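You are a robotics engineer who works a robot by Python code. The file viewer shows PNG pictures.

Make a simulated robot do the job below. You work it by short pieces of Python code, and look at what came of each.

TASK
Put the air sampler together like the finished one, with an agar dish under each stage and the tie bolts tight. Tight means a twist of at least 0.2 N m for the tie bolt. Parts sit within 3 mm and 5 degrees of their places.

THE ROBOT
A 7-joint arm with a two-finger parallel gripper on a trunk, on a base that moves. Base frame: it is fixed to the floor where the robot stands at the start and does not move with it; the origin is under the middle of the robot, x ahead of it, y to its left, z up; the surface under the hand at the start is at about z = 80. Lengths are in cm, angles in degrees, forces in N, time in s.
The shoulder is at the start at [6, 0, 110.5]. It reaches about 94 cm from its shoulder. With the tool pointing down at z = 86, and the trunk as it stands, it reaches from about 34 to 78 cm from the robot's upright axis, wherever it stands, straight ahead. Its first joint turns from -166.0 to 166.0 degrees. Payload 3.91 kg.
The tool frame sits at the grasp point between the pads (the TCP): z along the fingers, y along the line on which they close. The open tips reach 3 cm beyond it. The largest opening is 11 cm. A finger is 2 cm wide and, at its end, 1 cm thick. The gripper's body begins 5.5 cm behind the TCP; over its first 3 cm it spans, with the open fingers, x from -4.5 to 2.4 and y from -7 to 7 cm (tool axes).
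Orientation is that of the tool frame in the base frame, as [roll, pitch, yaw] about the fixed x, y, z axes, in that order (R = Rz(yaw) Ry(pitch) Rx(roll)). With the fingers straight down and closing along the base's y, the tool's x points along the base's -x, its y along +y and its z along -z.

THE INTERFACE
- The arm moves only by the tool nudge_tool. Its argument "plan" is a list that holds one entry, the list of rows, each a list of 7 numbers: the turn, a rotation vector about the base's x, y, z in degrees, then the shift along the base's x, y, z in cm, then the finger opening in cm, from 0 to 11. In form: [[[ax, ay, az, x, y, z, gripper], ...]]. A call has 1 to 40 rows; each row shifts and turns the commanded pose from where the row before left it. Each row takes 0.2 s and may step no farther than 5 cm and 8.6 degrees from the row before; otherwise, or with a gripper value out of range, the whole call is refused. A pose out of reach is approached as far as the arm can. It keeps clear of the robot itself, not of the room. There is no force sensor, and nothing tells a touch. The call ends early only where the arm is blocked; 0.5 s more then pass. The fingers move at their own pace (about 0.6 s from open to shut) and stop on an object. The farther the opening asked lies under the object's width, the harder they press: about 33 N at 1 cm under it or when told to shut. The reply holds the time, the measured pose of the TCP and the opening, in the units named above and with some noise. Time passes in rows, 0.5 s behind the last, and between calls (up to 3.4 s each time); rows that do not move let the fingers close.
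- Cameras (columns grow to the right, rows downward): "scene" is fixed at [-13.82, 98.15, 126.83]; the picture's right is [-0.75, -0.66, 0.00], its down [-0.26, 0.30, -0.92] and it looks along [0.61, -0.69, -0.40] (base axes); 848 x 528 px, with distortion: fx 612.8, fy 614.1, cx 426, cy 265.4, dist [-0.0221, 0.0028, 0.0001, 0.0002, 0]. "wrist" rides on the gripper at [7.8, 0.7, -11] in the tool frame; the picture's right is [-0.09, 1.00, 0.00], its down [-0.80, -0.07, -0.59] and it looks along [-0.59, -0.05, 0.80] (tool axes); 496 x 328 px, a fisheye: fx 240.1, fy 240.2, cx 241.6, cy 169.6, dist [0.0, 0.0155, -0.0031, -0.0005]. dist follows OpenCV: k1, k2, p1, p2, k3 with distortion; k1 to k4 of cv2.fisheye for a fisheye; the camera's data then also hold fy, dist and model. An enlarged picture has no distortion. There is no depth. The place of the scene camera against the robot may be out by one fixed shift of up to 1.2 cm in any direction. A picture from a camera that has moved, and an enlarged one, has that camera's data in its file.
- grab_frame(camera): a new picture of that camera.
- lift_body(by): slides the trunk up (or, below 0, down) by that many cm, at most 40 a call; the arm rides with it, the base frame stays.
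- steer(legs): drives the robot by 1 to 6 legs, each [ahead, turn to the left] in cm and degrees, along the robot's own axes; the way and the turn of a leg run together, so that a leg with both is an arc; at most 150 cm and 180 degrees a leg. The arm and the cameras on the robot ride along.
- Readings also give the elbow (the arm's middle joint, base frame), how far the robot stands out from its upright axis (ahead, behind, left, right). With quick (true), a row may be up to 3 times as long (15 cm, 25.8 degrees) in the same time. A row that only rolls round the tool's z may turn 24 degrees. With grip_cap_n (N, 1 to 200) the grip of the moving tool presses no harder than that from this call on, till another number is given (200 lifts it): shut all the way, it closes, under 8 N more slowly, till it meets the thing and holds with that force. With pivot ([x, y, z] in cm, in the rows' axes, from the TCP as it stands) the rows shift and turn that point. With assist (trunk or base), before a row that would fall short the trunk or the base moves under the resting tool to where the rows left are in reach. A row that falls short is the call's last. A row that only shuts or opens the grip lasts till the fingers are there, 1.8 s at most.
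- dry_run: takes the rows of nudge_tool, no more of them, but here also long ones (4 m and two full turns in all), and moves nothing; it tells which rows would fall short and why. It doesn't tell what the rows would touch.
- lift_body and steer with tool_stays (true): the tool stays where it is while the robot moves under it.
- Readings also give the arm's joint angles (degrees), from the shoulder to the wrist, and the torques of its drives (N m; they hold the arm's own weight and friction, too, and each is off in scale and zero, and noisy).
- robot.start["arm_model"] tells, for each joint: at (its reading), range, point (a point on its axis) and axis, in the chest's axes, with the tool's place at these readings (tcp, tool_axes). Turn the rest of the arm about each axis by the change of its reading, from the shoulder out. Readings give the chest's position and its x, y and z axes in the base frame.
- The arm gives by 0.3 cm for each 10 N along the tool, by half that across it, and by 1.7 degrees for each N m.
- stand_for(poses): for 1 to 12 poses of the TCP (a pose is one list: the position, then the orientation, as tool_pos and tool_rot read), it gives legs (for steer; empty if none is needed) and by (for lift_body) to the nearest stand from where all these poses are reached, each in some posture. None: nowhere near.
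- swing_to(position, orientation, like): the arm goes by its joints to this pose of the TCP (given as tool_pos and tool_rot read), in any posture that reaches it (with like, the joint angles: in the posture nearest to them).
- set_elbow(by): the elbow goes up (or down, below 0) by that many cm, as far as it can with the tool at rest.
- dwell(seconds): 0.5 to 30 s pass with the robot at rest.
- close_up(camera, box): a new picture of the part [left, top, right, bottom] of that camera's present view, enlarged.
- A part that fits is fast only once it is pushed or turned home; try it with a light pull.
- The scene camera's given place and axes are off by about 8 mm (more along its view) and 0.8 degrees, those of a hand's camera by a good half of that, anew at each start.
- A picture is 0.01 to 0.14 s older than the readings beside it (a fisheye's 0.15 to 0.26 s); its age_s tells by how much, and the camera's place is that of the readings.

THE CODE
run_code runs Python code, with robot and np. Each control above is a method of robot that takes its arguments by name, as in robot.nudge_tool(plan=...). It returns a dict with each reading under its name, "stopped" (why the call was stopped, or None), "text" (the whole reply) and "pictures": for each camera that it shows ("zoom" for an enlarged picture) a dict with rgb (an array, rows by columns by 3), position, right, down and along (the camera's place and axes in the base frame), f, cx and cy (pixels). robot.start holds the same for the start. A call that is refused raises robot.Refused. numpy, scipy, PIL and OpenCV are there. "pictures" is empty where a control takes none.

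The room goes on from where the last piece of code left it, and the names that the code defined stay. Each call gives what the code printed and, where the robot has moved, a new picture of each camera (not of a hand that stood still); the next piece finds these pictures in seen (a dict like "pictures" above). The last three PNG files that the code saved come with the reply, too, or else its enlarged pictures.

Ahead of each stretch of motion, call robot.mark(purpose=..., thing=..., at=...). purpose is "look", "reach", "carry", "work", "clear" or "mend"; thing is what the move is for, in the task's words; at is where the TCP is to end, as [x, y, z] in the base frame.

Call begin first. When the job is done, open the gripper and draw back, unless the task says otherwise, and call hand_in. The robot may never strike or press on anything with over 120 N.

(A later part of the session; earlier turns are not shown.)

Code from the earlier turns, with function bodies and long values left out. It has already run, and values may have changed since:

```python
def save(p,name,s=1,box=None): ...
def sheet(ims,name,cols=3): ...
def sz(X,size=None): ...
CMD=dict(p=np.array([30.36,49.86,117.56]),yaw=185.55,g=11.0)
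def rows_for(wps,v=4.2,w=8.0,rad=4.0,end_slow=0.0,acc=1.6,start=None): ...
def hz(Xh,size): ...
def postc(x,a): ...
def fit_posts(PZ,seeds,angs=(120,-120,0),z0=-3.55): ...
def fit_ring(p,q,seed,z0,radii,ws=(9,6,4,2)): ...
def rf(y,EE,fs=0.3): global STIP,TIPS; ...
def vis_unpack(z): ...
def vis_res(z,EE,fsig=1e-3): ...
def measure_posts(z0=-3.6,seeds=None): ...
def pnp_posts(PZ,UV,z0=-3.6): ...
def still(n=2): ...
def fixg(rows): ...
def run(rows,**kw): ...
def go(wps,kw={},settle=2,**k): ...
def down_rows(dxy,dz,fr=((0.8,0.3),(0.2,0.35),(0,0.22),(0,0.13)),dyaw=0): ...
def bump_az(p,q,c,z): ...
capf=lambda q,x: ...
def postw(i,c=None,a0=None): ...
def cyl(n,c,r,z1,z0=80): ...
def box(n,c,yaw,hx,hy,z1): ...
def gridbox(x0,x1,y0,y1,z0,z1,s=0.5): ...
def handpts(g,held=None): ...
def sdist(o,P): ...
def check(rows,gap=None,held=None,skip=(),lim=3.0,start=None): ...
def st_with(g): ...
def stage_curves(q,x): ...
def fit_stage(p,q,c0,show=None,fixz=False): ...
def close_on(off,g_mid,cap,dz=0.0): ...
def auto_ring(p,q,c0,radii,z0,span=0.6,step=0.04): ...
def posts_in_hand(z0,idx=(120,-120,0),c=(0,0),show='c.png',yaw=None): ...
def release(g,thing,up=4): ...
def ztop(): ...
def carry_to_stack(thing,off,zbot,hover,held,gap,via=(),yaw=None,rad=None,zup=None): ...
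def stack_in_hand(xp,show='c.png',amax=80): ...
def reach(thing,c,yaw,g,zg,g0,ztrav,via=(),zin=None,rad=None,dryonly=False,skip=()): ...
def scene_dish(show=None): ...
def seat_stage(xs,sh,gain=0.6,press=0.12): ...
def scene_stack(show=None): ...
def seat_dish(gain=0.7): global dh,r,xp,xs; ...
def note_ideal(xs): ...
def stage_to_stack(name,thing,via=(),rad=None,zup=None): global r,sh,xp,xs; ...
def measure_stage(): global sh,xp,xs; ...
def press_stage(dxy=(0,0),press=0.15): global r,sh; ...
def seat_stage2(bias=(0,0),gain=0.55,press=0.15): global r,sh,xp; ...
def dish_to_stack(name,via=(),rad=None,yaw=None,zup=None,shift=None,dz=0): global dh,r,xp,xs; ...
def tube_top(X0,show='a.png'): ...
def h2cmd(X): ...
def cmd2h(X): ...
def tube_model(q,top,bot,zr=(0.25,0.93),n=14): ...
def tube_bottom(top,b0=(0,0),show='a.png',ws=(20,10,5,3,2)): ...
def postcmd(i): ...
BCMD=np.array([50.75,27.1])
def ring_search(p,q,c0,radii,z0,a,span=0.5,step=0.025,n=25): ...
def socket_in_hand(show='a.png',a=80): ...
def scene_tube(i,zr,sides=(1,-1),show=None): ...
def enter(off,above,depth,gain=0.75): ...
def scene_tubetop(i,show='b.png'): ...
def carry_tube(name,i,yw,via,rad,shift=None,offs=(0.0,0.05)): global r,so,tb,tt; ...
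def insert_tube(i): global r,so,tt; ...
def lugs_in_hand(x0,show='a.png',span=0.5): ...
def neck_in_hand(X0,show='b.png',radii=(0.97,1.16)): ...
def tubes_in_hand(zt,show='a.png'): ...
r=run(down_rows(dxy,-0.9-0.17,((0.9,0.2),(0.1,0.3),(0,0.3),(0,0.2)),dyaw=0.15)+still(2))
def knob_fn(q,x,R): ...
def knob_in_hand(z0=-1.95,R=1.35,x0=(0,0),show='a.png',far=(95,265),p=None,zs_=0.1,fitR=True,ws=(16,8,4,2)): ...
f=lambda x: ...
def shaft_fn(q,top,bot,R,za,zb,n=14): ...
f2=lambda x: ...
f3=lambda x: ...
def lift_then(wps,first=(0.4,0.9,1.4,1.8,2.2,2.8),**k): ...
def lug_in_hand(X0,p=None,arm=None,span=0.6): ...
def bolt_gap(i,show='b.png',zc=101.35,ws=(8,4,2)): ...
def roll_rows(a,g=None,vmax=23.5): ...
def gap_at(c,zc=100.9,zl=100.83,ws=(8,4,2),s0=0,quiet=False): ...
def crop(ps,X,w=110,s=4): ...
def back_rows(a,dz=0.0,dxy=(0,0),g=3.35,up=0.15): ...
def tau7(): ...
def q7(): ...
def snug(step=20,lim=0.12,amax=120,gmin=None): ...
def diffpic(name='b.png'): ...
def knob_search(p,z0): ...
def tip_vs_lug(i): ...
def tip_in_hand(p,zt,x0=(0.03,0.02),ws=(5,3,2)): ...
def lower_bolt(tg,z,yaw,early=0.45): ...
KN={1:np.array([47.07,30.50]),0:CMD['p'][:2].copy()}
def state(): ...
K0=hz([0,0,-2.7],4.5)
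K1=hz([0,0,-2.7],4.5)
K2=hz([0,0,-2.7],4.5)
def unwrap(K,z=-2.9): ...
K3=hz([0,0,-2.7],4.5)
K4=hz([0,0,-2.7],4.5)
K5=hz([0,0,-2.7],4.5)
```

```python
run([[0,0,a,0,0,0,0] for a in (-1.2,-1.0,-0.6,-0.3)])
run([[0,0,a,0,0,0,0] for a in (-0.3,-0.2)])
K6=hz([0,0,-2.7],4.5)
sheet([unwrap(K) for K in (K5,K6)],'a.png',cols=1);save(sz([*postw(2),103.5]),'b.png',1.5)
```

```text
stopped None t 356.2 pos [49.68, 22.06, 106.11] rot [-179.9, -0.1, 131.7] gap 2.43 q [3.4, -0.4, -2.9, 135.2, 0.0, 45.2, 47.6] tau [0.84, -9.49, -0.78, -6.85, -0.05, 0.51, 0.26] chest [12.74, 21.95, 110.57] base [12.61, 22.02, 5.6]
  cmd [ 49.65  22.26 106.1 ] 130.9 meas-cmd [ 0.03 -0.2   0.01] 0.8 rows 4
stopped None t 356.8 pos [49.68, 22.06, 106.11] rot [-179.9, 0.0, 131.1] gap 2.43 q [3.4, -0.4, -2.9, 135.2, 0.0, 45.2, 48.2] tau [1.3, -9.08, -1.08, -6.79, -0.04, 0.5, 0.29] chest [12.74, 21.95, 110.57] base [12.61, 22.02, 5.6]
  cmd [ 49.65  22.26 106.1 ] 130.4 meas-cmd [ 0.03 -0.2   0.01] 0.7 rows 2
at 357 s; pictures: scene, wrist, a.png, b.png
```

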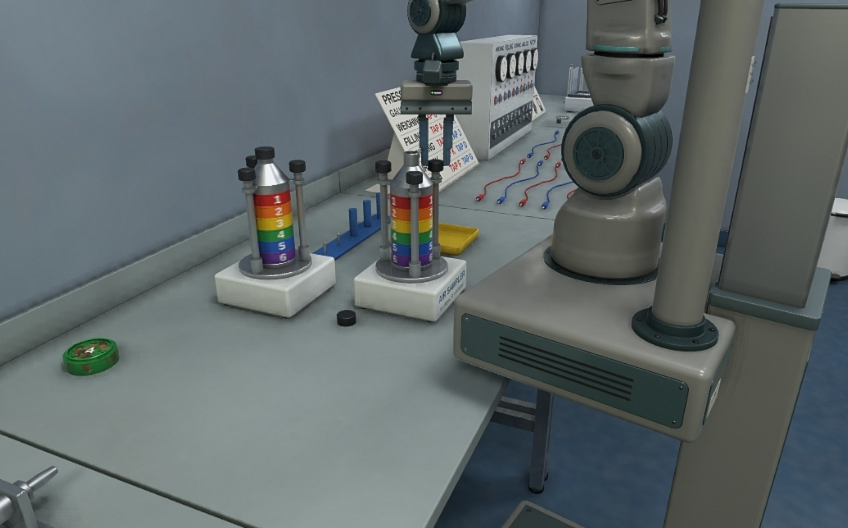

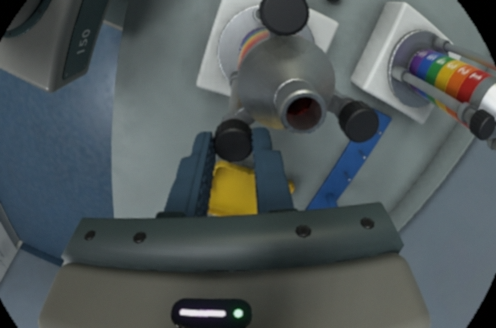

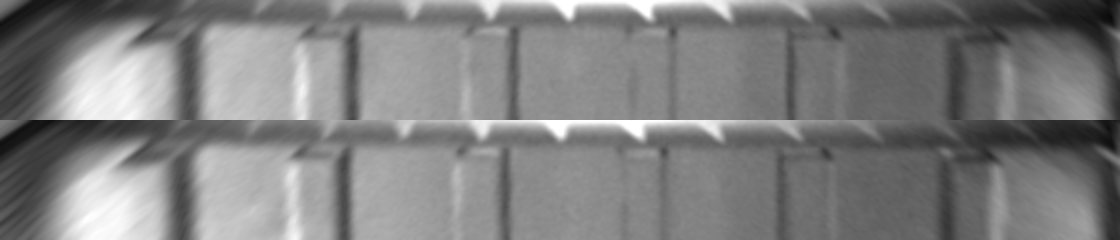

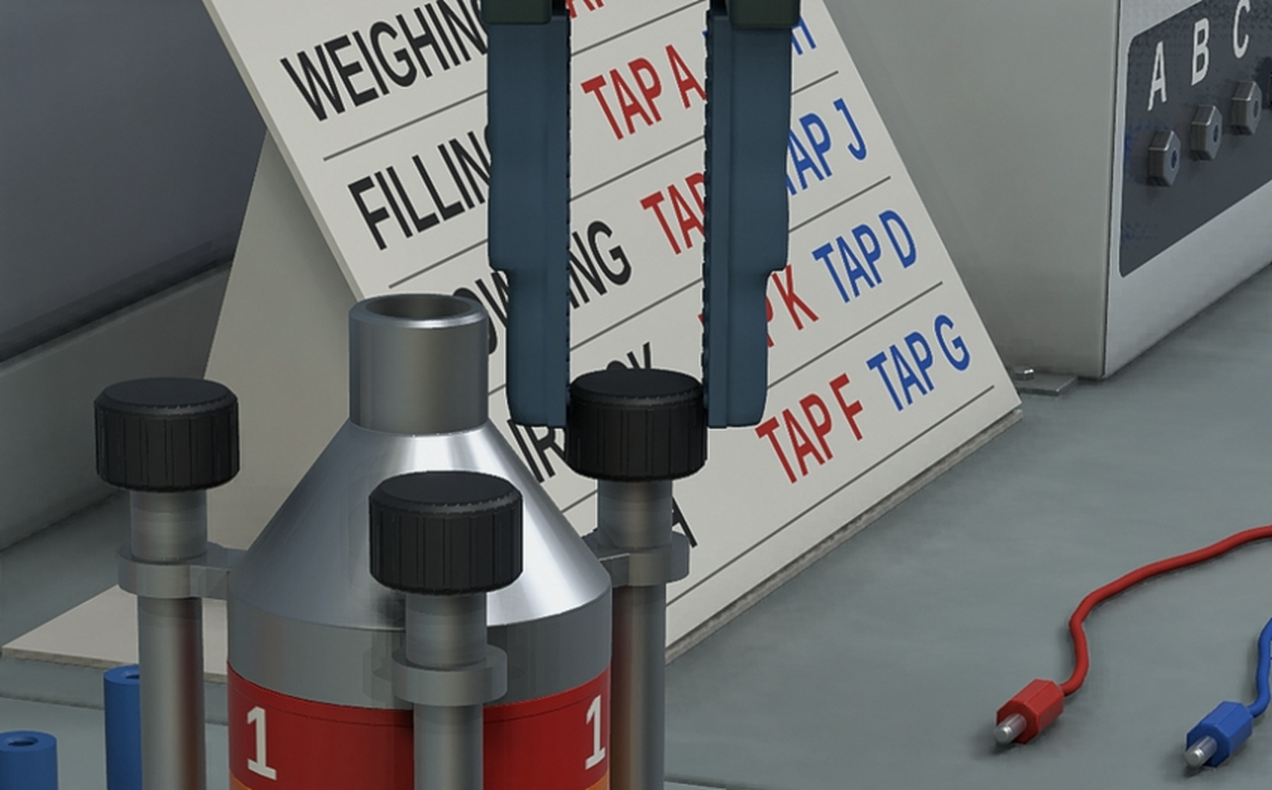

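```python
run([[0,0,a,0,0,-0.015,0] for a in (-1.2,-1.6,-1.6,-1.6,-1.6,-1.2,-0.8,-0.4)]);state()
K7=hz([0,0,-2.7],4.5)
sheet([unwrap(K) for K in (K5,K6,K7)],'a.png',cols=1)
```

```text
stopped None t 358.6 pos [49.66, 22.08, 106.11] rot [-179.8, -0.1, 121.3] gap 2.46 q [3.5, -0.4, -2.8, 135.2, -0.1, 45.2, 58.2] tau [1.85, -7.97, -1.24, -6.82, -0.18, 0.23, 0.16] chest [12.7, 21.96, 110.57] base [12.61, 22.02, 5.6]
  cmd [ 49.65  22.26 105.98] 120.4 meas-cmd [ 0.01 -0.18  0.13] 0.9 rows 8
lug tops [np.float64(100.839), np.float64(100.846), np.float64(100.79)] knob bottoms [np.float64(102.264), np.float64(102.252), np.float64(102.196)] tau7 0.16
at 359 s; pictures: scene, wrist, a.png
```

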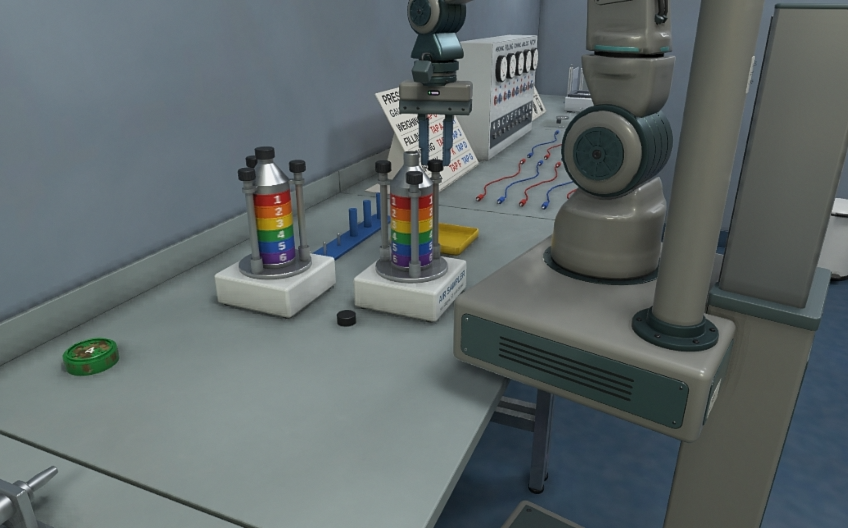

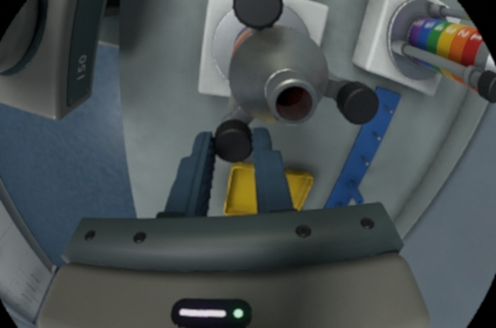

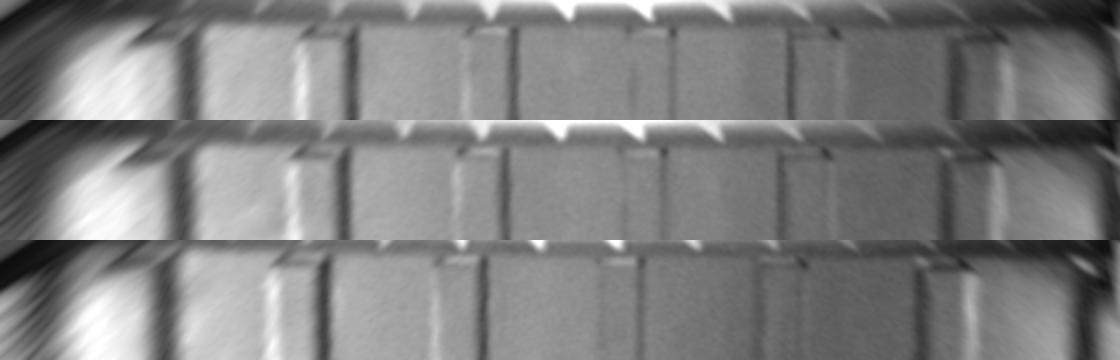

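```python
run([[0,0,0,0,0,0,3.1],[0,0,-2,0,0.03,-0.4,3.1],[0,0,-1,0,0,-0.25,3.1],[0,0,0,0,0,0,3.1],[0,0,0,0,0,0,0]])
K8=hz([0,0,-2.1],4.5)
run([[0,0,a,0,0,0,0] for a in (-1.5,-2.5,-2.5,-2.5,-2,-1.2,-0.6,-0.3)]);state()
K9=hz([0,0,-2.1],4.5)
sheet([unwrap(K,-2.35) for K in (K8,K9)],'a.png',cols=1);save(sz([*postw(2),103.5]),'b.png',1.5)
```

```text
stopped None t 360.3 pos [49.66, 22.1, 105.41] rot [180.0, 0.0, 117.7] gap 2.46 q [3.5, 0.3, -2.8, 135.8, 0.0, 43.9, 61.7] tau [0.13, -7.82, -0.14, -5.82, -0.12, 0.64, 0.1] chest [12.73, 21.94, 110.57] base [12.62, 22.02, 5.6]
  cmd [ 49.65  22.29 105.33] 117.4 meas-cmd [ 0.01 -0.19  0.08] 0.3 rows 5
stopped None t 362.8 pos [49.65, 22.12, 105.38] rot [-179.9, -0.1, 105.0] gap 2.46 q [3.4, 0.5, -2.8, 135.7, 0.1, 44.0, 74.3] tau [1.27, -7.29, -0.85, -6.74, 0.1, -0.21, 0.16] chest [12.68, 21.93, 110.58] base [12.61, 22.02, 5.6]
  cmd [ 49.65  22.29 105.33] 104.3 meas-cmd [ 0.   -0.17  0.05] 0.7 rows 8
lug tops [np.float64(100.846), np.float64(100.846), np.float64(100.788)] knob bottoms [np.float64(102.265), np.float64(102.253), np.float64(102.194)] tau7 0.16
at 363 s; pictures: scene, wrist, a.png, b.png
```

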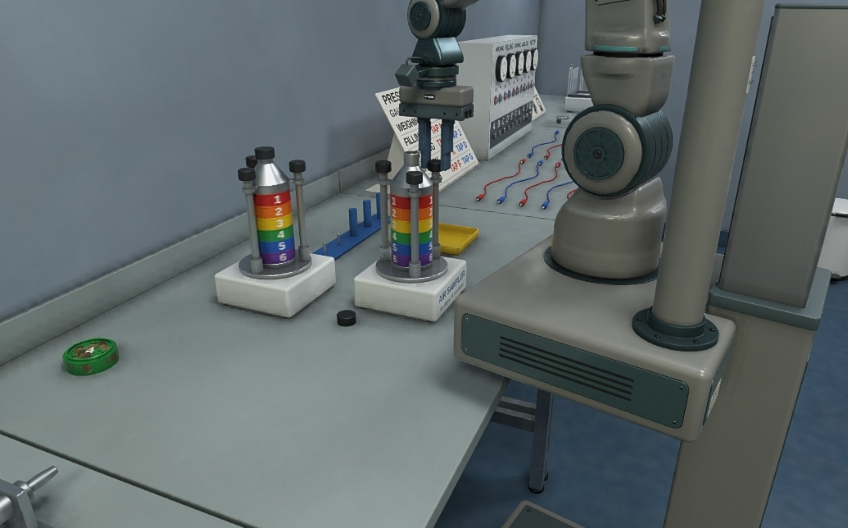

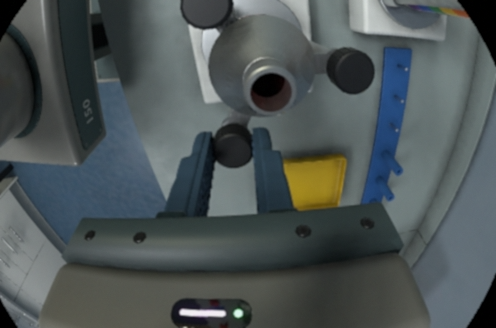

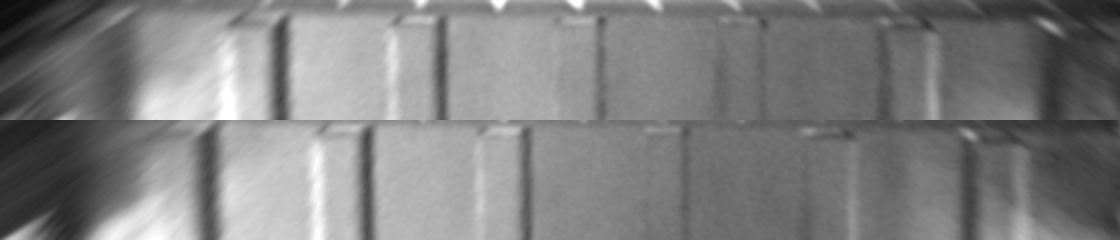

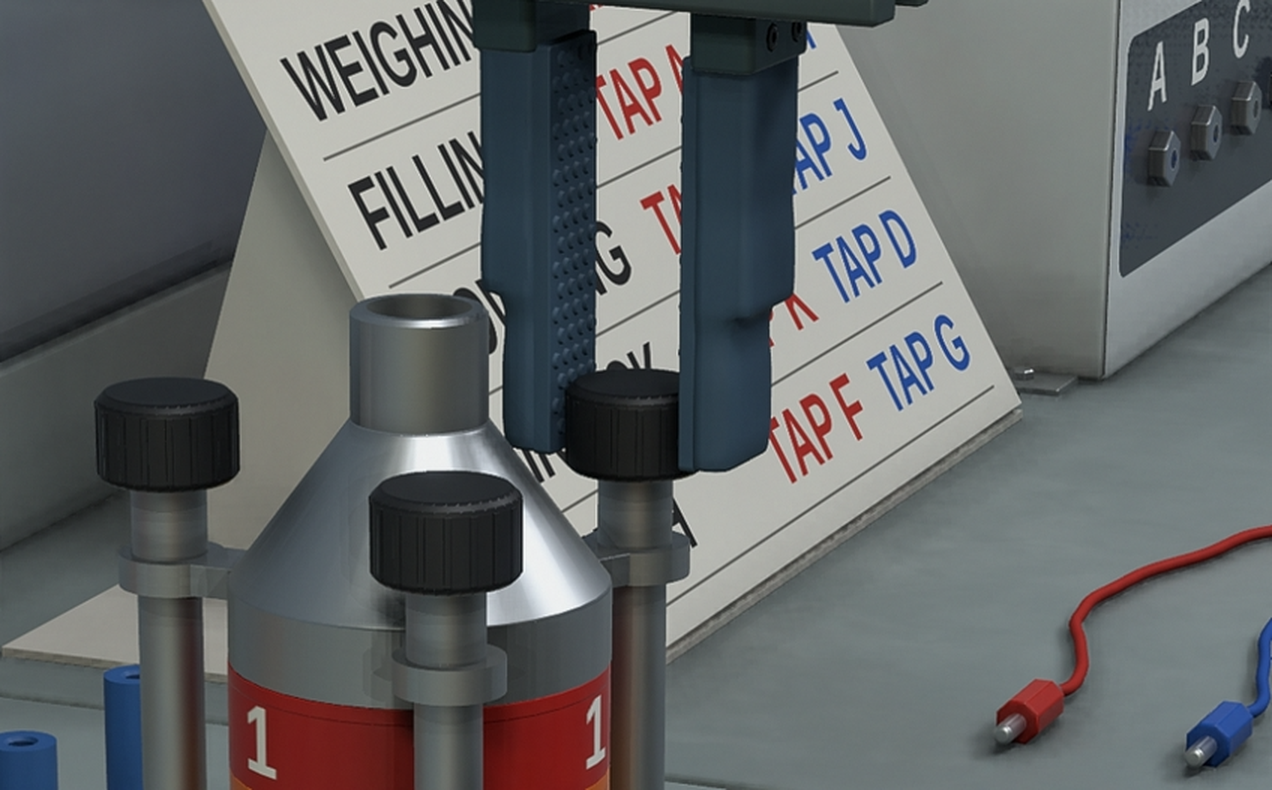

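```python
import io,contextlib
def rib_profile(K,z=-2.35):
    im=unwrap(K,z)[30:110,:,0].astype(float).mean(0)
    from scipy.ndimage import gaussian_filter1d as gf
    return gf(im,2)-gf(im,14)
def rib_shift(a,b):
    s=np.arange(-110,51);c=[np.dot(a[220:900],b[220+k:900+k]) for k in s];return s[int(np.argmax(c))]/8.0
def feel(n,step,zc=-2.35,stop=None):
    out=[];prev=rib_profile(hz([0,0,zc+0.25],4.5),zc);slip=0
    for i in range(n):
        with contextlib.redirect_stdout(io.StringIO()): run([[0,0,-step,0,0,0,0]])
        cur=rib_profile(hz([0,0,zc+0.25],4.5),zc);slip-=rib_shift(prev,cur);prev=cur
        out.append((r['time'],CMD['yaw'],(r['tool_rot'][2]-CMD['yaw']+180)%360-180,tau7()+0.033,r['finger_gap'],slip))
        print('t %.1f yaw %.1f lag %.1f twist %.2f gap %.2f slip %.1f'%out[-1],r['joint torques'][:6],r['tool_pos'])
        if r['stopped'] or (stop and stop(out)): break
    return out
F2=feel(14,1.5);state()
```

```text
t 363.3 yaw 102.8 lag 0.7 twist 0.19 gap 2.46 slip 0.0 [0.18, -7.97, -0.37, -6.01, 0.32, -0.04] [49.64, 22.13, 105.38]
t 363.7 yaw 101.3 lag 1.0 twist 0.25 gap 2.46 slip 0.2 [1.39, -7.17, -1.34, -6.04, -0.12, 0.11] [49.64, 22.12, 105.38]
t 364.2 yaw 99.8 lag 0.9 twist 0.23 gap 2.44 slip 0.8 [0.08, -7.55, -0.31, -5.82, 0.21, 0.04] [49.64, 22.12, 105.38]
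t 364.6 yaw 98.3 lag 0.9 twist 0.27 gap 2.44 slip 0.9 [0.11, -8.23, -0.46, -5.69, 0.23, 0.0] [49.64, 22.12, 105.38]
t 365.0 yaw 96.8 lag 0.8 twist 0.25 gap 2.44 slip 1.0 [1.33, -7.74, -0.89, -4.81, 0.23, 0.36] [49.64, 22.12, 105.38]
t 365.4 yaw 95.3 lag 0.8 twist 0.27 gap 2.44 slip 1.1 [0.31, -7.97, -0.26, -5.53, 0.32, -0.02] [49.64, 22.12, 105.38]
t 365.8 yaw 93.8 lag 0.8 twist 0.28 gap 2.44 slip 1.2 [-0.06, -7.22, -0.26, -5.72, 0.3, 0.11] [49.64, 22.13, 105.38]
t 366.2 yaw 92.3 lag 0.7 twist 0.26 gap 2.44 slip 1.4 [1.17, -8.0, -0.91, -4.77, 0.21, 0.4] [49.64, 22.13, 105.38]
t 366.6 yaw 90.8 lag 0.7 twist 0.24 gap 2.44 slip 1.5 [0.09, -7.54, -0.08, -5.33, 0.28, 0.0] [49.64, 22.13, 105.38]
t 367.0 yaw 89.3 lag 0.9 twist 0.26 gap 2.44 slip 1.6 [-0.09, -7.43, -0.18, -5.61, 0.22, 0.1] [49.64, 22.13, 105.38]
t 367.5 yaw 87.8 lag 0.9 twist 0.28 gap 2.44 slip 1.8 [0.85, -6.97, -0.79, -4.89, 0.07, 0.37] [49.63, 22.13, 105.37]
t 367.9 yaw 86.3 lag 0.7 twist 0.24 gap 2.45 slip 1.9 [0.97, -7.75, -0.92, -5.09, 0.18, 0.38] [49.64, 22.11, 105.37]
t 368.3 yaw 84.8 lag 0.9 twist 0.32 gap 2.45 slip 2.5 [1.08, -7.71, -1.14, -6.02, -0.13, 0.16] [49.65, 22.11, 105.37]
t 368.7 yaw 83.3 lag 0.8 twist 0.28 gap 2.45 slip 3.4 [0.29, -7.07, -0.22, -6.0, 0.41, 0.26] [49.64, 22.11, 105.37]
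lug tops [np.float64(100.846), np.float64(100.848), np.float64(100.783)] knob bottoms [np.float64(102.264), np.float64(102.252), np.float64(102.189)] tau7 0.25
at 369 s; pictures: scene, wrist, 821_zoom.png, 822_zoom.png, 823_zoom.png
```

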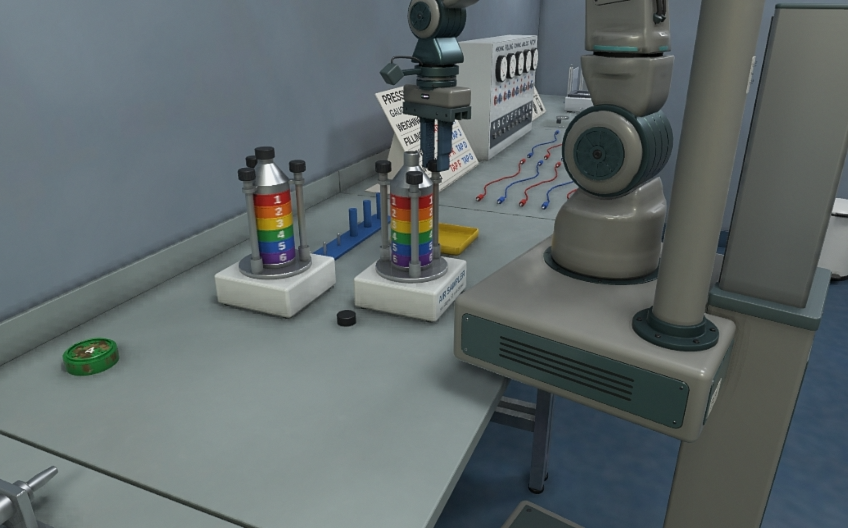

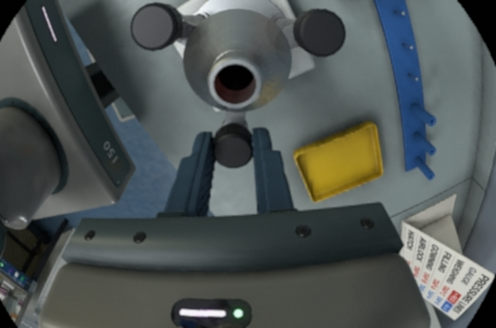

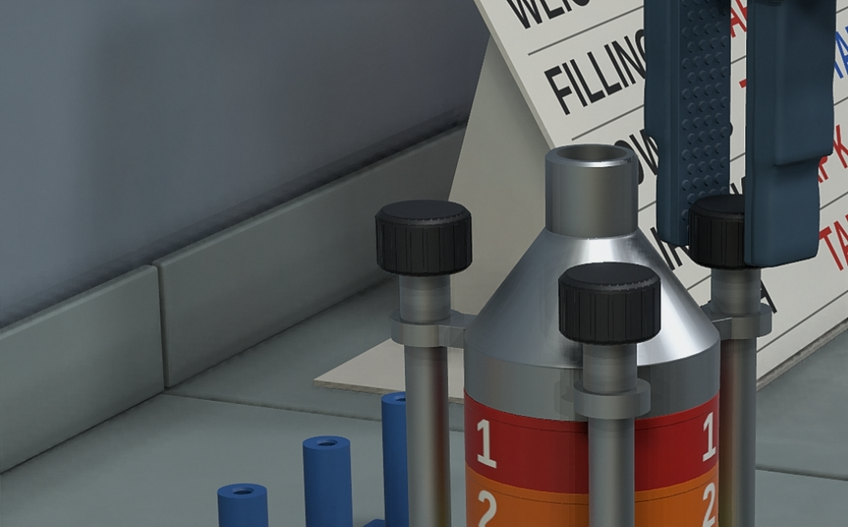

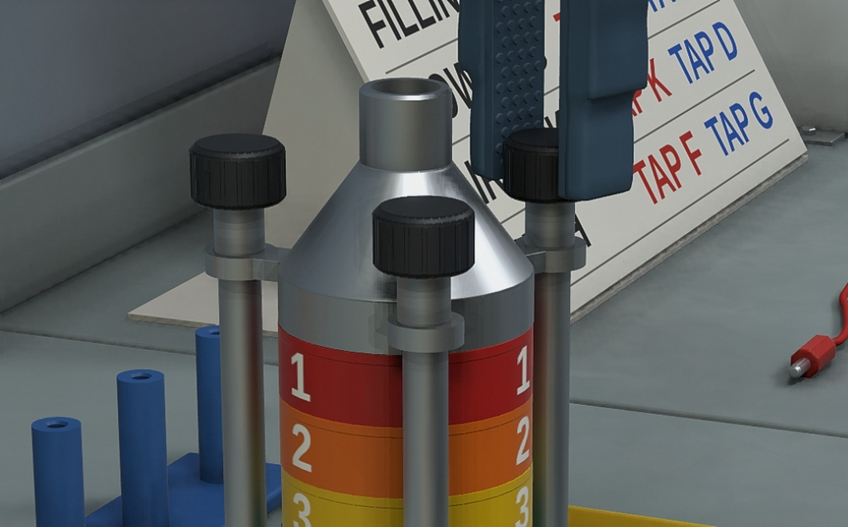

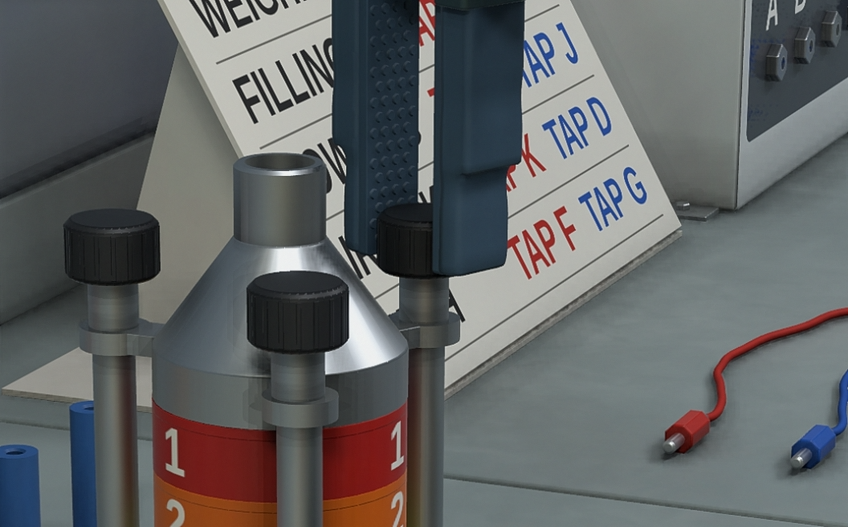

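```python
cyl('knob2',postw(2),1.33,103.85)
def hop(i,xy,yaw,z=105.95,g=3.5):
    p0=CMD['p'].copy();y0=CMD['yaw'];d=yaw-y0;st=st_with(g);m=(p0[:2]+xy)/2;m=m+(m-BCMD[:2])/np.linalg.norm(m-BCMD[:2])*1.2
    rows=rows_for([(p0[0],p0[1],109.0,y0+d*0.17,g),(m[0],m[1],110.6,y0+d*0.5,g),(xy[0],xy[1],109.0,y0+d*0.83,g),(xy[0],xy[1],z,yaw,g)],start=st,rad=[1.3,2.5,1.3],w=8.4,v=2.0,acc=1.0)
    check(rows,start=st,lim=1.2);print(len(rows));return rows
rows=hop(0,KN[0],240)
release(3.5,'tie bolt',4)
robot.mark(purpose='reach',thing='tie bolt',at=[*KN[0],105.95])
run(rows+still(2))
p=hz([0,0,-2.3],5);z0=103.82-r['tool_pos'][2];k=knob_in_hand(z0=z0,R=1.3,x0=knob_search(p,z0),p=p,ws=(6,4,2));state()
```

```text
clearance {'knob0': (0.33, 18), 'knob2': (0.39, 2), 'cone6': (0.9, 20), 'cone7': (0.92, 20), 'cone5': (0.98, 20), 'cone8': (1.04, 20), 'cone4': (1.14, 20)}
21
stopped None t 369.2 pos [49.63, 22.05, 105.34] rot [-179.9, -0.1, 83.6] gap 3.59 q [3.3, 0.6, -3.1, 135.8, 0.4, 43.9, 95.3] tau [-0.17, -8.47, 0.01, -6.84, 0.03, 0.03, 0.04] chest [12.7, 21.93, 110.57] base [12.61, 22.02, 5.6]
  cmd [ 49.65  22.29 105.33] 83.3 meas-cmd [-0.02 -0.24  0.01] 0.3 rows 1
stopped None t 374.0 pos [55.7, 28.56, 105.89] rot [-179.9, -0.1, -119.7] gap 3.59 q [0.7, 8.4, 4.9, 124.7, -1.1, 46.9, -49.8] tau [-0.01, -12.2, 0.08, -6.72, 0.02, 0.1, 0.02] chest [12.72, 21.94, 110.57] base [12.61, 22.02, 5.6]
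  cmd [ 55.49  28.77 105.95] 240.0 meas-cmd [ 0.21 -0.21 -0.06] 0.3 rows 23
fit [(0.31, 31, 36), (0.54, 18, 26)]
knob [-0.122  0.126 -2.068  1.289]
lug tops [np.float64(100.851), np.float64(100.845), np.float64(100.78)] knob bottoms [np.float64(102.267), np.float64(102.253), np.float64(102.19)] tau7 0.02
at 374 s; pictures: scene, wrist, a.png
```

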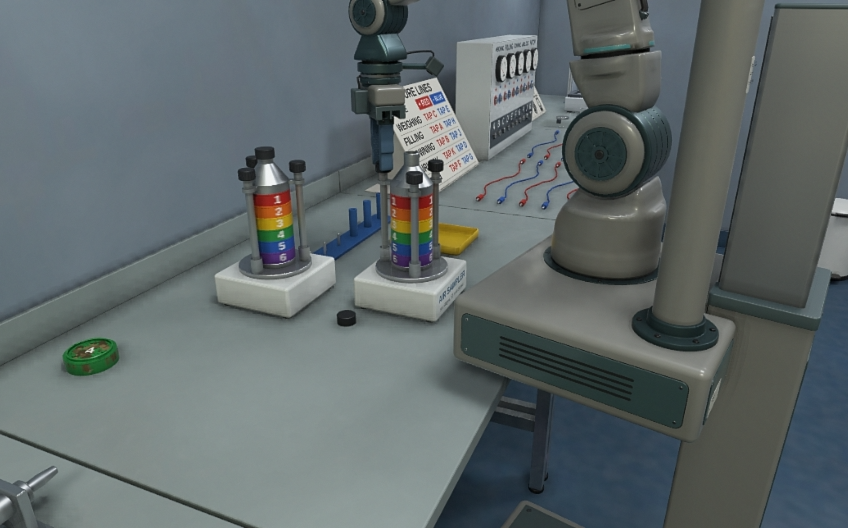

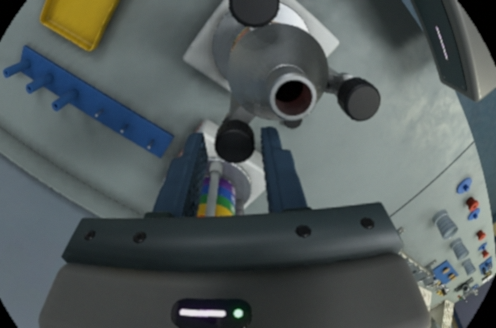

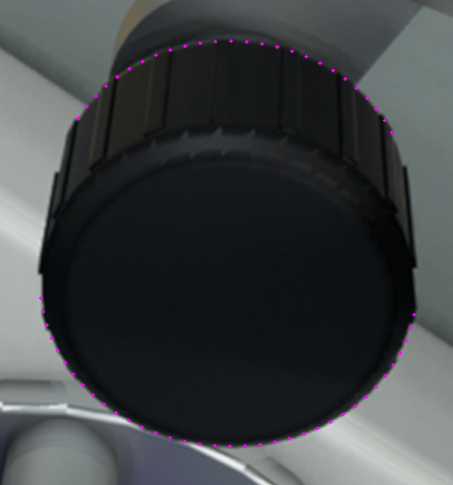

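```python
robot.mark(purpose='work',thing='tie bolt',at=[*KN[0],105.95])
run([[0,0,0,-0.05,0,0,3.1],[0,0,0,0,0,0,0]])
run([[0,0,-a,0,0,0,0] for a in (10,16,16,12,7)])
F0=feel(10,4.0,zc=-2.8,stop=lambda o:len(o)>=3 and np.mean([a[3] for a in o[-3:]])>0.25);state()
```

```text
stopped None t 375.0 pos [55.48, 28.58, 105.94] rot [179.8, -0.1, -119.6] gap 2.45 q [0.6, 8.3, 4.9, 124.8, -1.0, 47.0, -49.7] tau [-0.29, -11.82, 0.16, -7.23, 0.1, -0.13, -0.01] chest [12.7, 21.92, 110.57] base [12.61, 22.02, 5.6]
  cmd [ 55.44  28.77 105.95] 240.0 meas-cmd [ 0.04 -0.19 -0.01] 0.4 rows 2
stopped None t 376.4 pos [55.5, 28.53, 105.93] rot [-179.9, -0.1, 179.3] gap 2.45 q [-5.0, 8.3, -1.2, 124.8, 0.1, 47.0, 10.1] tau [0.09, -11.59, -0.2, -6.89, 0.14, 0.14, 0.02] chest [12.71, 21.93, 110.57] base [12.61, 22.02, 5.6]
  cmd [ 55.44  28.77 105.95] 179.0 meas-cmd [ 0.06 -0.24 -0.02] 0.3 rows 5
t 376.9 yaw 175.0 lag 0.2 twist 0.05 gap 2.45 slip 0.1 [-0.5, -10.91, -0.42, -6.33, 0.1, 0.04] [55.5, 28.53, 105.93]
t 377.4 yaw 171.0 lag 0.2 twist 0.04 gap 2.45 slip 0.1 [-0.07, -11.04, -0.57, -5.16, 0.06, 0.38] [55.5, 28.53, 105.93]
t 377.9 yaw 167.0 lag 0.1 twist 0.03 gap 2.45 slip 0.1 [-0.21, -10.91, -0.57, -5.08, 0.07, 0.3] [55.41, 28.55, 106.05]
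t 378.4 yaw 163.0 lag 0.3 twist 0.03 gap 2.45 slip 0.1 [0.01, -10.85, -0.8, -5.26, -0.07, 0.35] [55.41, 28.55, 106.05]
t 378.9 yaw 159.0 lag 0.4 twist 0.07 gap 2.45 slip 0.1 [0.15, -11.09, -0.73, -5.89, -0.17, 0.46] [55.41, 28.55, 106.05]
t 379.4 yaw 155.0 lag 0.3 twist 0.03 gap 2.45 slip 0.2 [0.13, -11.71, -0.75, -5.69, -0.16, 0.55] [55.41, 28.55, 106.05]
t 379.9 yaw 151.0 lag 0.3 twist 0.09 gap 2.45 slip 0.4 [0.12, -11.61, -0.68, -5.6, 0.14, 0.46] [55.4, 28.54, 106.05]
t 380.4 yaw 147.0 lag 0.4 twist 0.03 gap 2.45 slip 0.4 [-0.59, -11.53, -0.15, -4.94, 0.15, 0.69] [55.4, 28.54, 106.05]
t 380.9 yaw 143.0 lag 0.3 twist 0.00 gap 2.45 slip 0.5 [0.28, -11.55, -0.74, -5.63, -0.04, 0.57] [55.4, 28.54, 106.05]
t 381.4 yaw 139.0 lag 0.4 twist 0.08 gap 2.45 slip 0.8 [-0.38, -11.31, -0.35, -7.11, -0.02, 0.36] [55.4, 28.54, 106.05]
lug tops [np.float64(100.84), np.float64(100.839), np.float64(100.782)] knob bottoms [np.float64(102.237), np.float64(102.251), np.float64(102.189)] tau7 0.05
at 381 s; pictures: scene, wrist, 855_zoom.png, 856_zoom.png, 857_zoom.png
```

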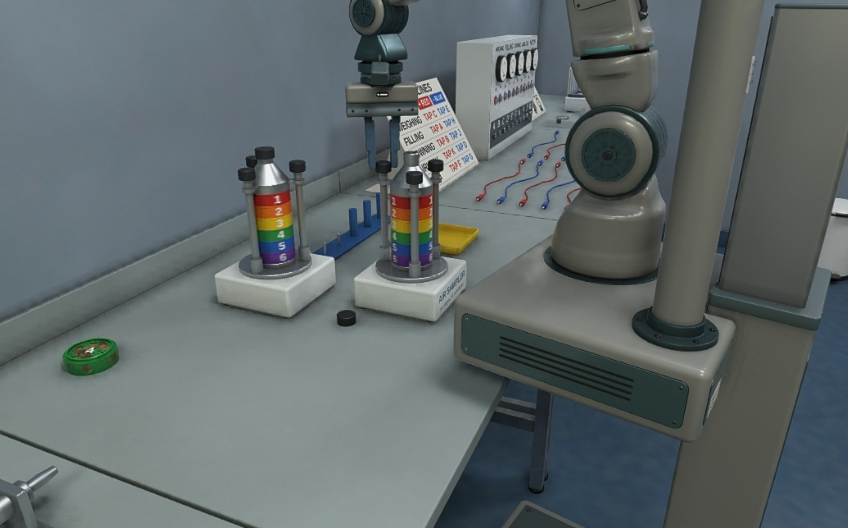

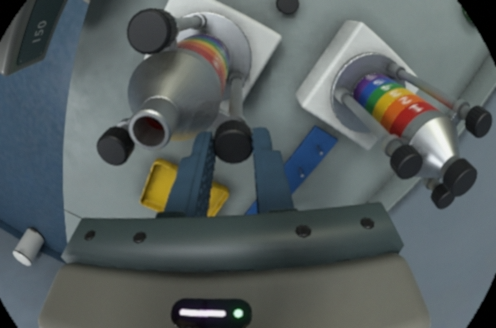

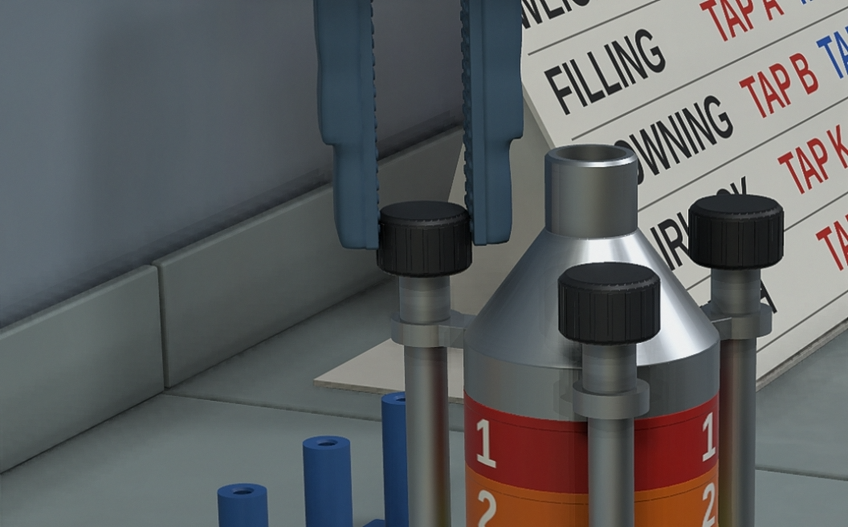

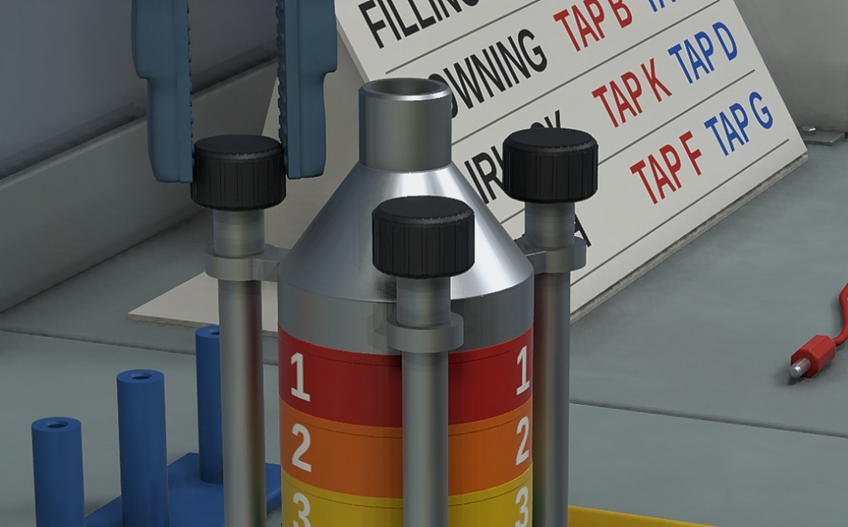

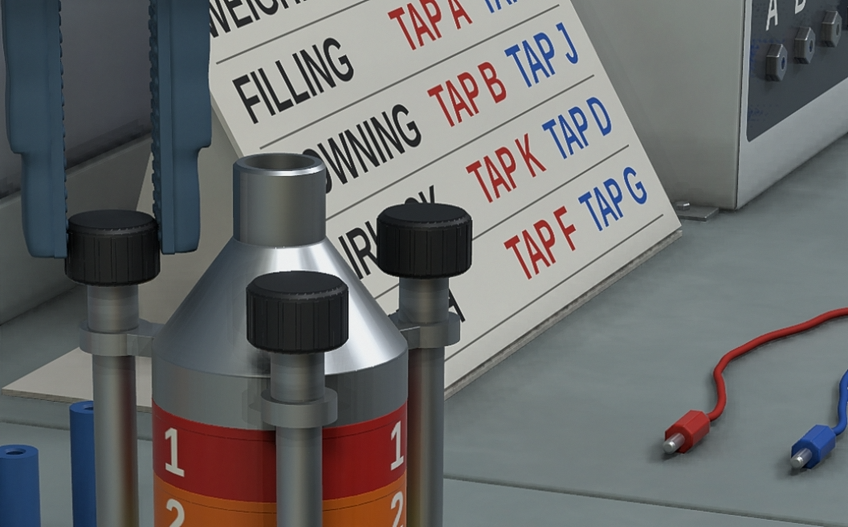

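```python
run(roll_rows(-88,0));state()
run(back_rows(172,dz=-0.3,up=0.25),grip_cap_n=200)
F0=feel(10,4.0,zc=-2.5,stop=lambda o:len(o)>=3 and np.mean([a[3] for a in o[-3:]])>0.23);state();save(sz([*postw(0),103.5]),'b.png')
```

```text
stopped None t 382.8 pos [55.36, 28.54, 106.02] rot [-179.8, 0.1, 51.3] gap 2.45 q [-17.0, 8.6, -14.3, 124.8, 3.0, 47.1, 135.1] tau [-0.39, -10.62, -0.29, -6.3, 0.32, -0.01, 0.14] chest [12.69, 21.92, 110.58] base [12.61, 22.02, 5.6]
  cmd [ 55.44  28.77 105.95] 51.0 meas-cmd [-0.08 -0.23  0.07] 0.3 rows 5
lug tops [np.float64(100.815), np.float64(100.834), np.float64(100.788)] knob bottoms [np.float64(102.216), np.float64(102.25), np.float64(102.19)] tau7 0.14
stopped None t 386.3 pos [55.44, 28.6, 105.6] rot [-179.9, 0.0, -136.7] gap 2.45 q [-0.8, 8.6, 3.3, 125.2, -0.8, 46.3, -33.2] tau [0.5, -12.46, -0.38, -8.01, -0.19, -0.47, -0.05] chest [12.68, 21.94, 110.57] base [12.61, 22.02, 5.6]
  cmd [ 55.44  28.77 105.65] 223.0 meas-cmd [-0.   -0.17 -0.05] 0.3 rows 12
t 386.9 yaw 219.0 lag 1.0 twist 0.16 gap 2.45 slip -0.1 [0.02, -11.17, -0.28, -7.54, 0.03, 0.02] [55.43, 28.6, 105.6]
t 387.4 yaw 215.0 lag 0.6 twist 0.11 gap 2.45 slip -0.1 [0.24, -11.77, -0.59, -7.18, 0.24, 0.01] [55.43, 28.61, 105.59]
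t 387.9 yaw 211.0 lag 0.5 twist 0.16 gap 2.45 slip -0.1 [0.69, -11.97, -1.15, -7.84, -0.04, -0.23] [55.43, 28.61, 105.59]
t 388.4 yaw 207.0 lag 0.5 twist 0.22 gap 2.45 slip -0.1 [-0.35, -11.43, -0.25, -7.35, 0.25, -0.07] [55.43, 28.61, 105.59]
t 388.9 yaw 203.0 lag 0.5 twist 0.16 gap 2.45 slip -0.1 [0.67, -12.19, -1.17, -7.55, -0.03, -0.34] [55.43, 28.62, 105.59]
t 390.0 yaw 199.0 lag 0.2 twist 0.12 gap 2.45 slip -0.1 [0.07, -14.54, -0.1, -9.04, 0.11, 0.03] [55.43, 28.62, 105.59]
t 390.6 yaw 195.0 lag 0.7 twist 0.23 gap 2.45 slip -0.1 [0.64, -13.89, -1.0, -9.79, 0.01, -0.26] [55.43, 28.62, 105.59]
t 391.1 yaw 191.0 lag 0.7 twist 0.14 gap 2.45 slip -0.1 [0.56, -12.9, -0.72, -9.33, -0.03, -0.26] [55.43, 28.63, 105.59]
t 391.7 yaw 187.0 lag 0.7 twist 0.23 gap 2.45 slip -0.1 [0.44, -12.82, -0.93, -9.12, 0.04, -0.37] [55.43, 28.63, 105.59]
t 392.2 yaw 183.0 lag 0.6 twist 0.18 gap 2.45 slip -0.1 [0.45, -12.73, -1.12, -9.22, 0.07, -0.29] [55.43, 28.63, 105.59]
lug tops [np.float64(100.805), np.float64(100.835), np.float64(100.79)] knob bottoms [np.float64(102.206), np.float64(102.251), np.float64(102.19)] tau7 0.15
at 392 s; pictures: scene, wrist, b.png
```

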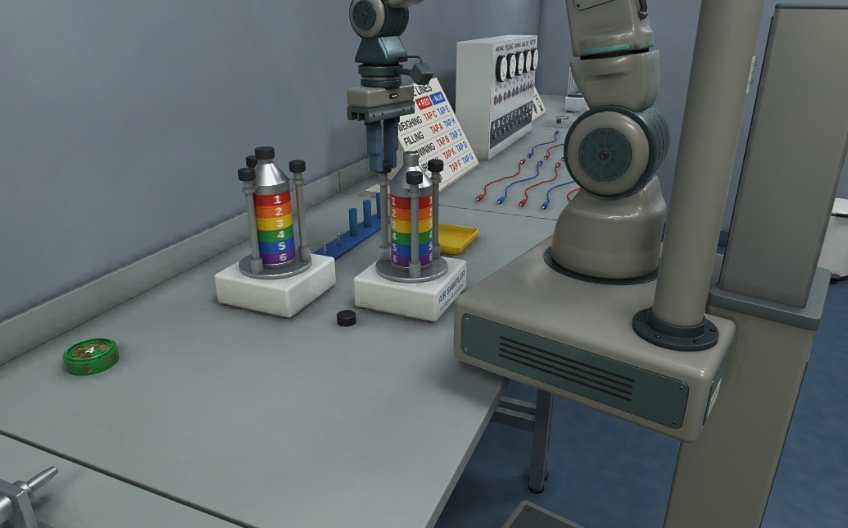

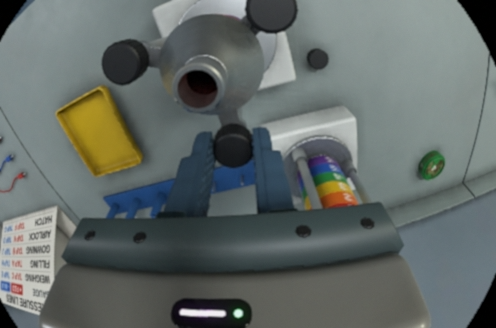

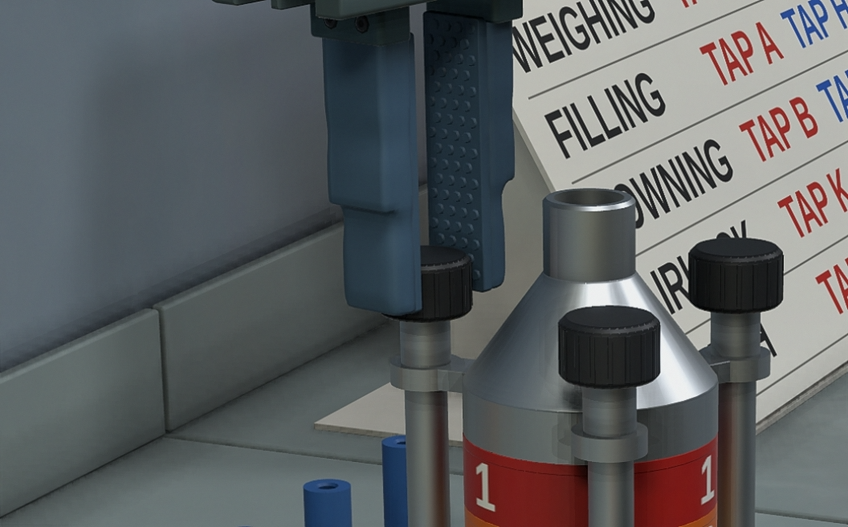

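```python
run([[0,0,-a,0,0,0.02,0] for a in (6,9,9,8,6,4)])
F0=feel(14,2.2,zc=-2.55,stop=lambda o:(len(o)>=6 and np.mean([a[3] for a in o[-6:]])>0.285) or o[-1][5]>8);state();save(sz([*postw(0),103.5]),'b.png')
```

```text
stopped None t 393.7 pos [55.44, 28.67, 105.52] rot [-179.9, 0.0, 141.8] gap 2.43 q [-8.7, 8.5, -5.1, 125.3, 0.8, 46.3, 46.9] tau [-0.03, -14.9, -0.75, -10.29, 0.28, -0.13, 0.29] chest [12.74, 21.94, 110.56] base [12.61, 22.02, 5.6]
  cmd [ 55.44  28.77 105.77] 141.0 meas-cmd [-0.   -0.1  -0.25] 0.8 rows 6
t 394.1 yaw 138.8 lag 1.0 twist 0.22 gap 2.43 slip 0.8 [-0.11, -14.75, -0.58, -9.54, 0.33, -0.24] [55.44, 28.67, 105.52]
t 394.5 yaw 136.6 lag 1.1 twist 0.22 gap 2.43 slip 1.1 [0.11, -14.63, -0.88, -8.35, 0.27, 0.27] [55.44, 28.67, 105.52]
t 395.2 yaw 134.4 lag 0.7 twist 0.32 gap 2.43 slip 1.2 [-0.29, -13.76, -0.43, -9.57, 0.43, -0.1] [55.45, 28.67, 105.52]
t 395.6 yaw 132.2 lag 1.0 twist 0.24 gap 2.43 slip 1.2 [-0.18, -13.77, -0.36, -9.7, 0.44, -0.07] [55.45, 28.67, 105.52]
t 396.2 yaw 130.0 lag 0.7 twist 0.28 gap 2.43 slip 1.9 [-0.1, -14.67, -0.6, -10.48, 0.38, -0.1] [55.45, 28.67, 105.53]
t 396.6 yaw 127.8 lag 0.7 twist 0.28 gap 2.44 slip 2.9 [-0.48, -14.76, -0.1, -8.69, 0.66, -0.07] [55.45, 28.68, 105.54]
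t 397.1 yaw 125.6 lag 0.8 twist 0.20 gap 2.44 slip 4.2 [-0.13, -14.05, -0.58, -9.46, 0.43, -0.04] [55.45, 28.69, 105.55]
t 397.5 yaw 123.4 lag 0.9 twist 0.15 gap 2.43 slip 6.0 [0.11, -13.41, -0.8, -8.51, 0.12, 0.33] [55.45, 28.69, 105.56]
t 398.0 yaw 121.2 lag 0.7 twist 0.25 gap 2.45 slip 9.1 [0.73, -14.11, -0.93, -7.93, -0.08, 0.58] [55.44, 28.67, 105.57]
lug tops [np.float64(100.789), np.float64(100.828), np.float64(100.795)] knob bottoms [np.float64(102.193), np.float64(102.251), np.float64(102.191)] tau7 0.22
at 398 s; pictures: scene, wrist, b.png
```

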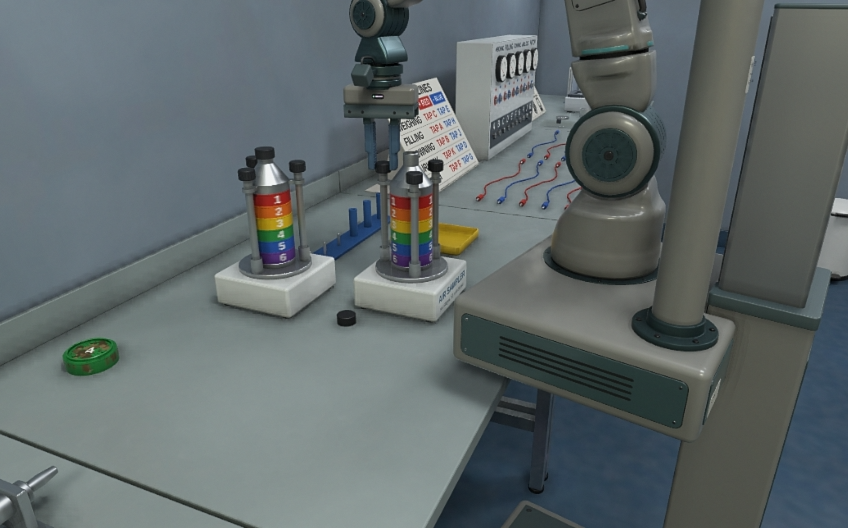

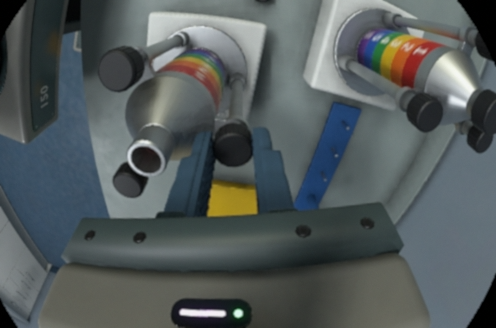

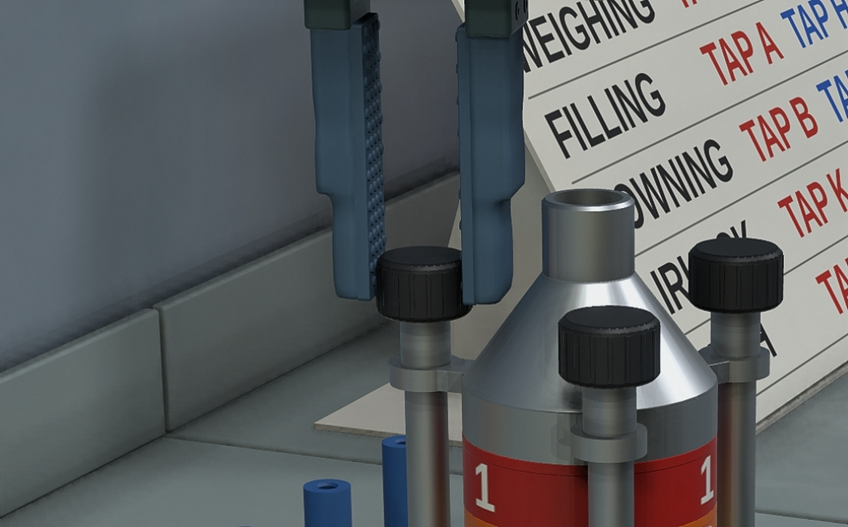

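```python
F0=feel(8,1.6,zc=-2.55);state()
```

```text
t 398.8 yaw 119.6 lag 0.4 twist 0.17 gap 2.47 slip 2.4 [0.68, -13.9, -1.05, -7.84, -0.14, 0.43] [55.51, 28.51, 105.68]
t 399.2 yaw 118.0 lag 0.9 twist 0.21 gap 2.47 slip 2.6 [0.21, -14.16, -1.11, -7.58, 0.06, 0.39] [55.51, 28.5, 105.68]
t 399.6 yaw 116.4 lag 1.0 twist 0.23 gap 2.47 slip 3.8 [1.47, -13.39, -1.73, -8.58, -0.1, 0.22] [55.51, 28.49, 105.69]
t 400.0 yaw 114.8 lag 0.9 twist 0.26 gap 2.47 slip 5.4 [0.43, -13.2, -1.19, -7.86, 0.11, 0.5] [55.51, 28.48, 105.7]
t 400.4 yaw 113.2 lag 1.0 twist 0.31 gap 2.47 slip 6.8 [0.56, -13.46, -1.24, -7.69, 0.09, 0.51] [55.51, 28.48, 105.7]
t 400.8 yaw 111.6 lag 1.2 twist 0.31 gap 2.47 slip 7.9 [1.7, -13.32, -1.43, -9.89, 0.06, -0.15] [55.53, 28.5, 105.71]
t 401.3 yaw 110.0 lag 0.8 twist 0.31 gap 2.47 slip 8.6 [0.09, -13.36, -0.78, -9.29, 0.32, -0.04] [55.53, 28.5, 105.71]
t 401.7 yaw 108.4 lag 1.0 twist 0.28 gap 2.47 slip 8.6 [0.32, -13.14, -1.17, -7.24, 0.1, 0.32] [55.53, 28.49, 105.71]
lug tops [np.float64(100.786), np.float64(100.829), np.float64(100.798)] knob bottoms [np.float64(102.193), np.float64(102.251), np.float64(102.19)] tau7 0.25
at 402 s; pictures: scene, wrist, 932_zoom.png, 933_zoom.png, 934_zoom.png
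```

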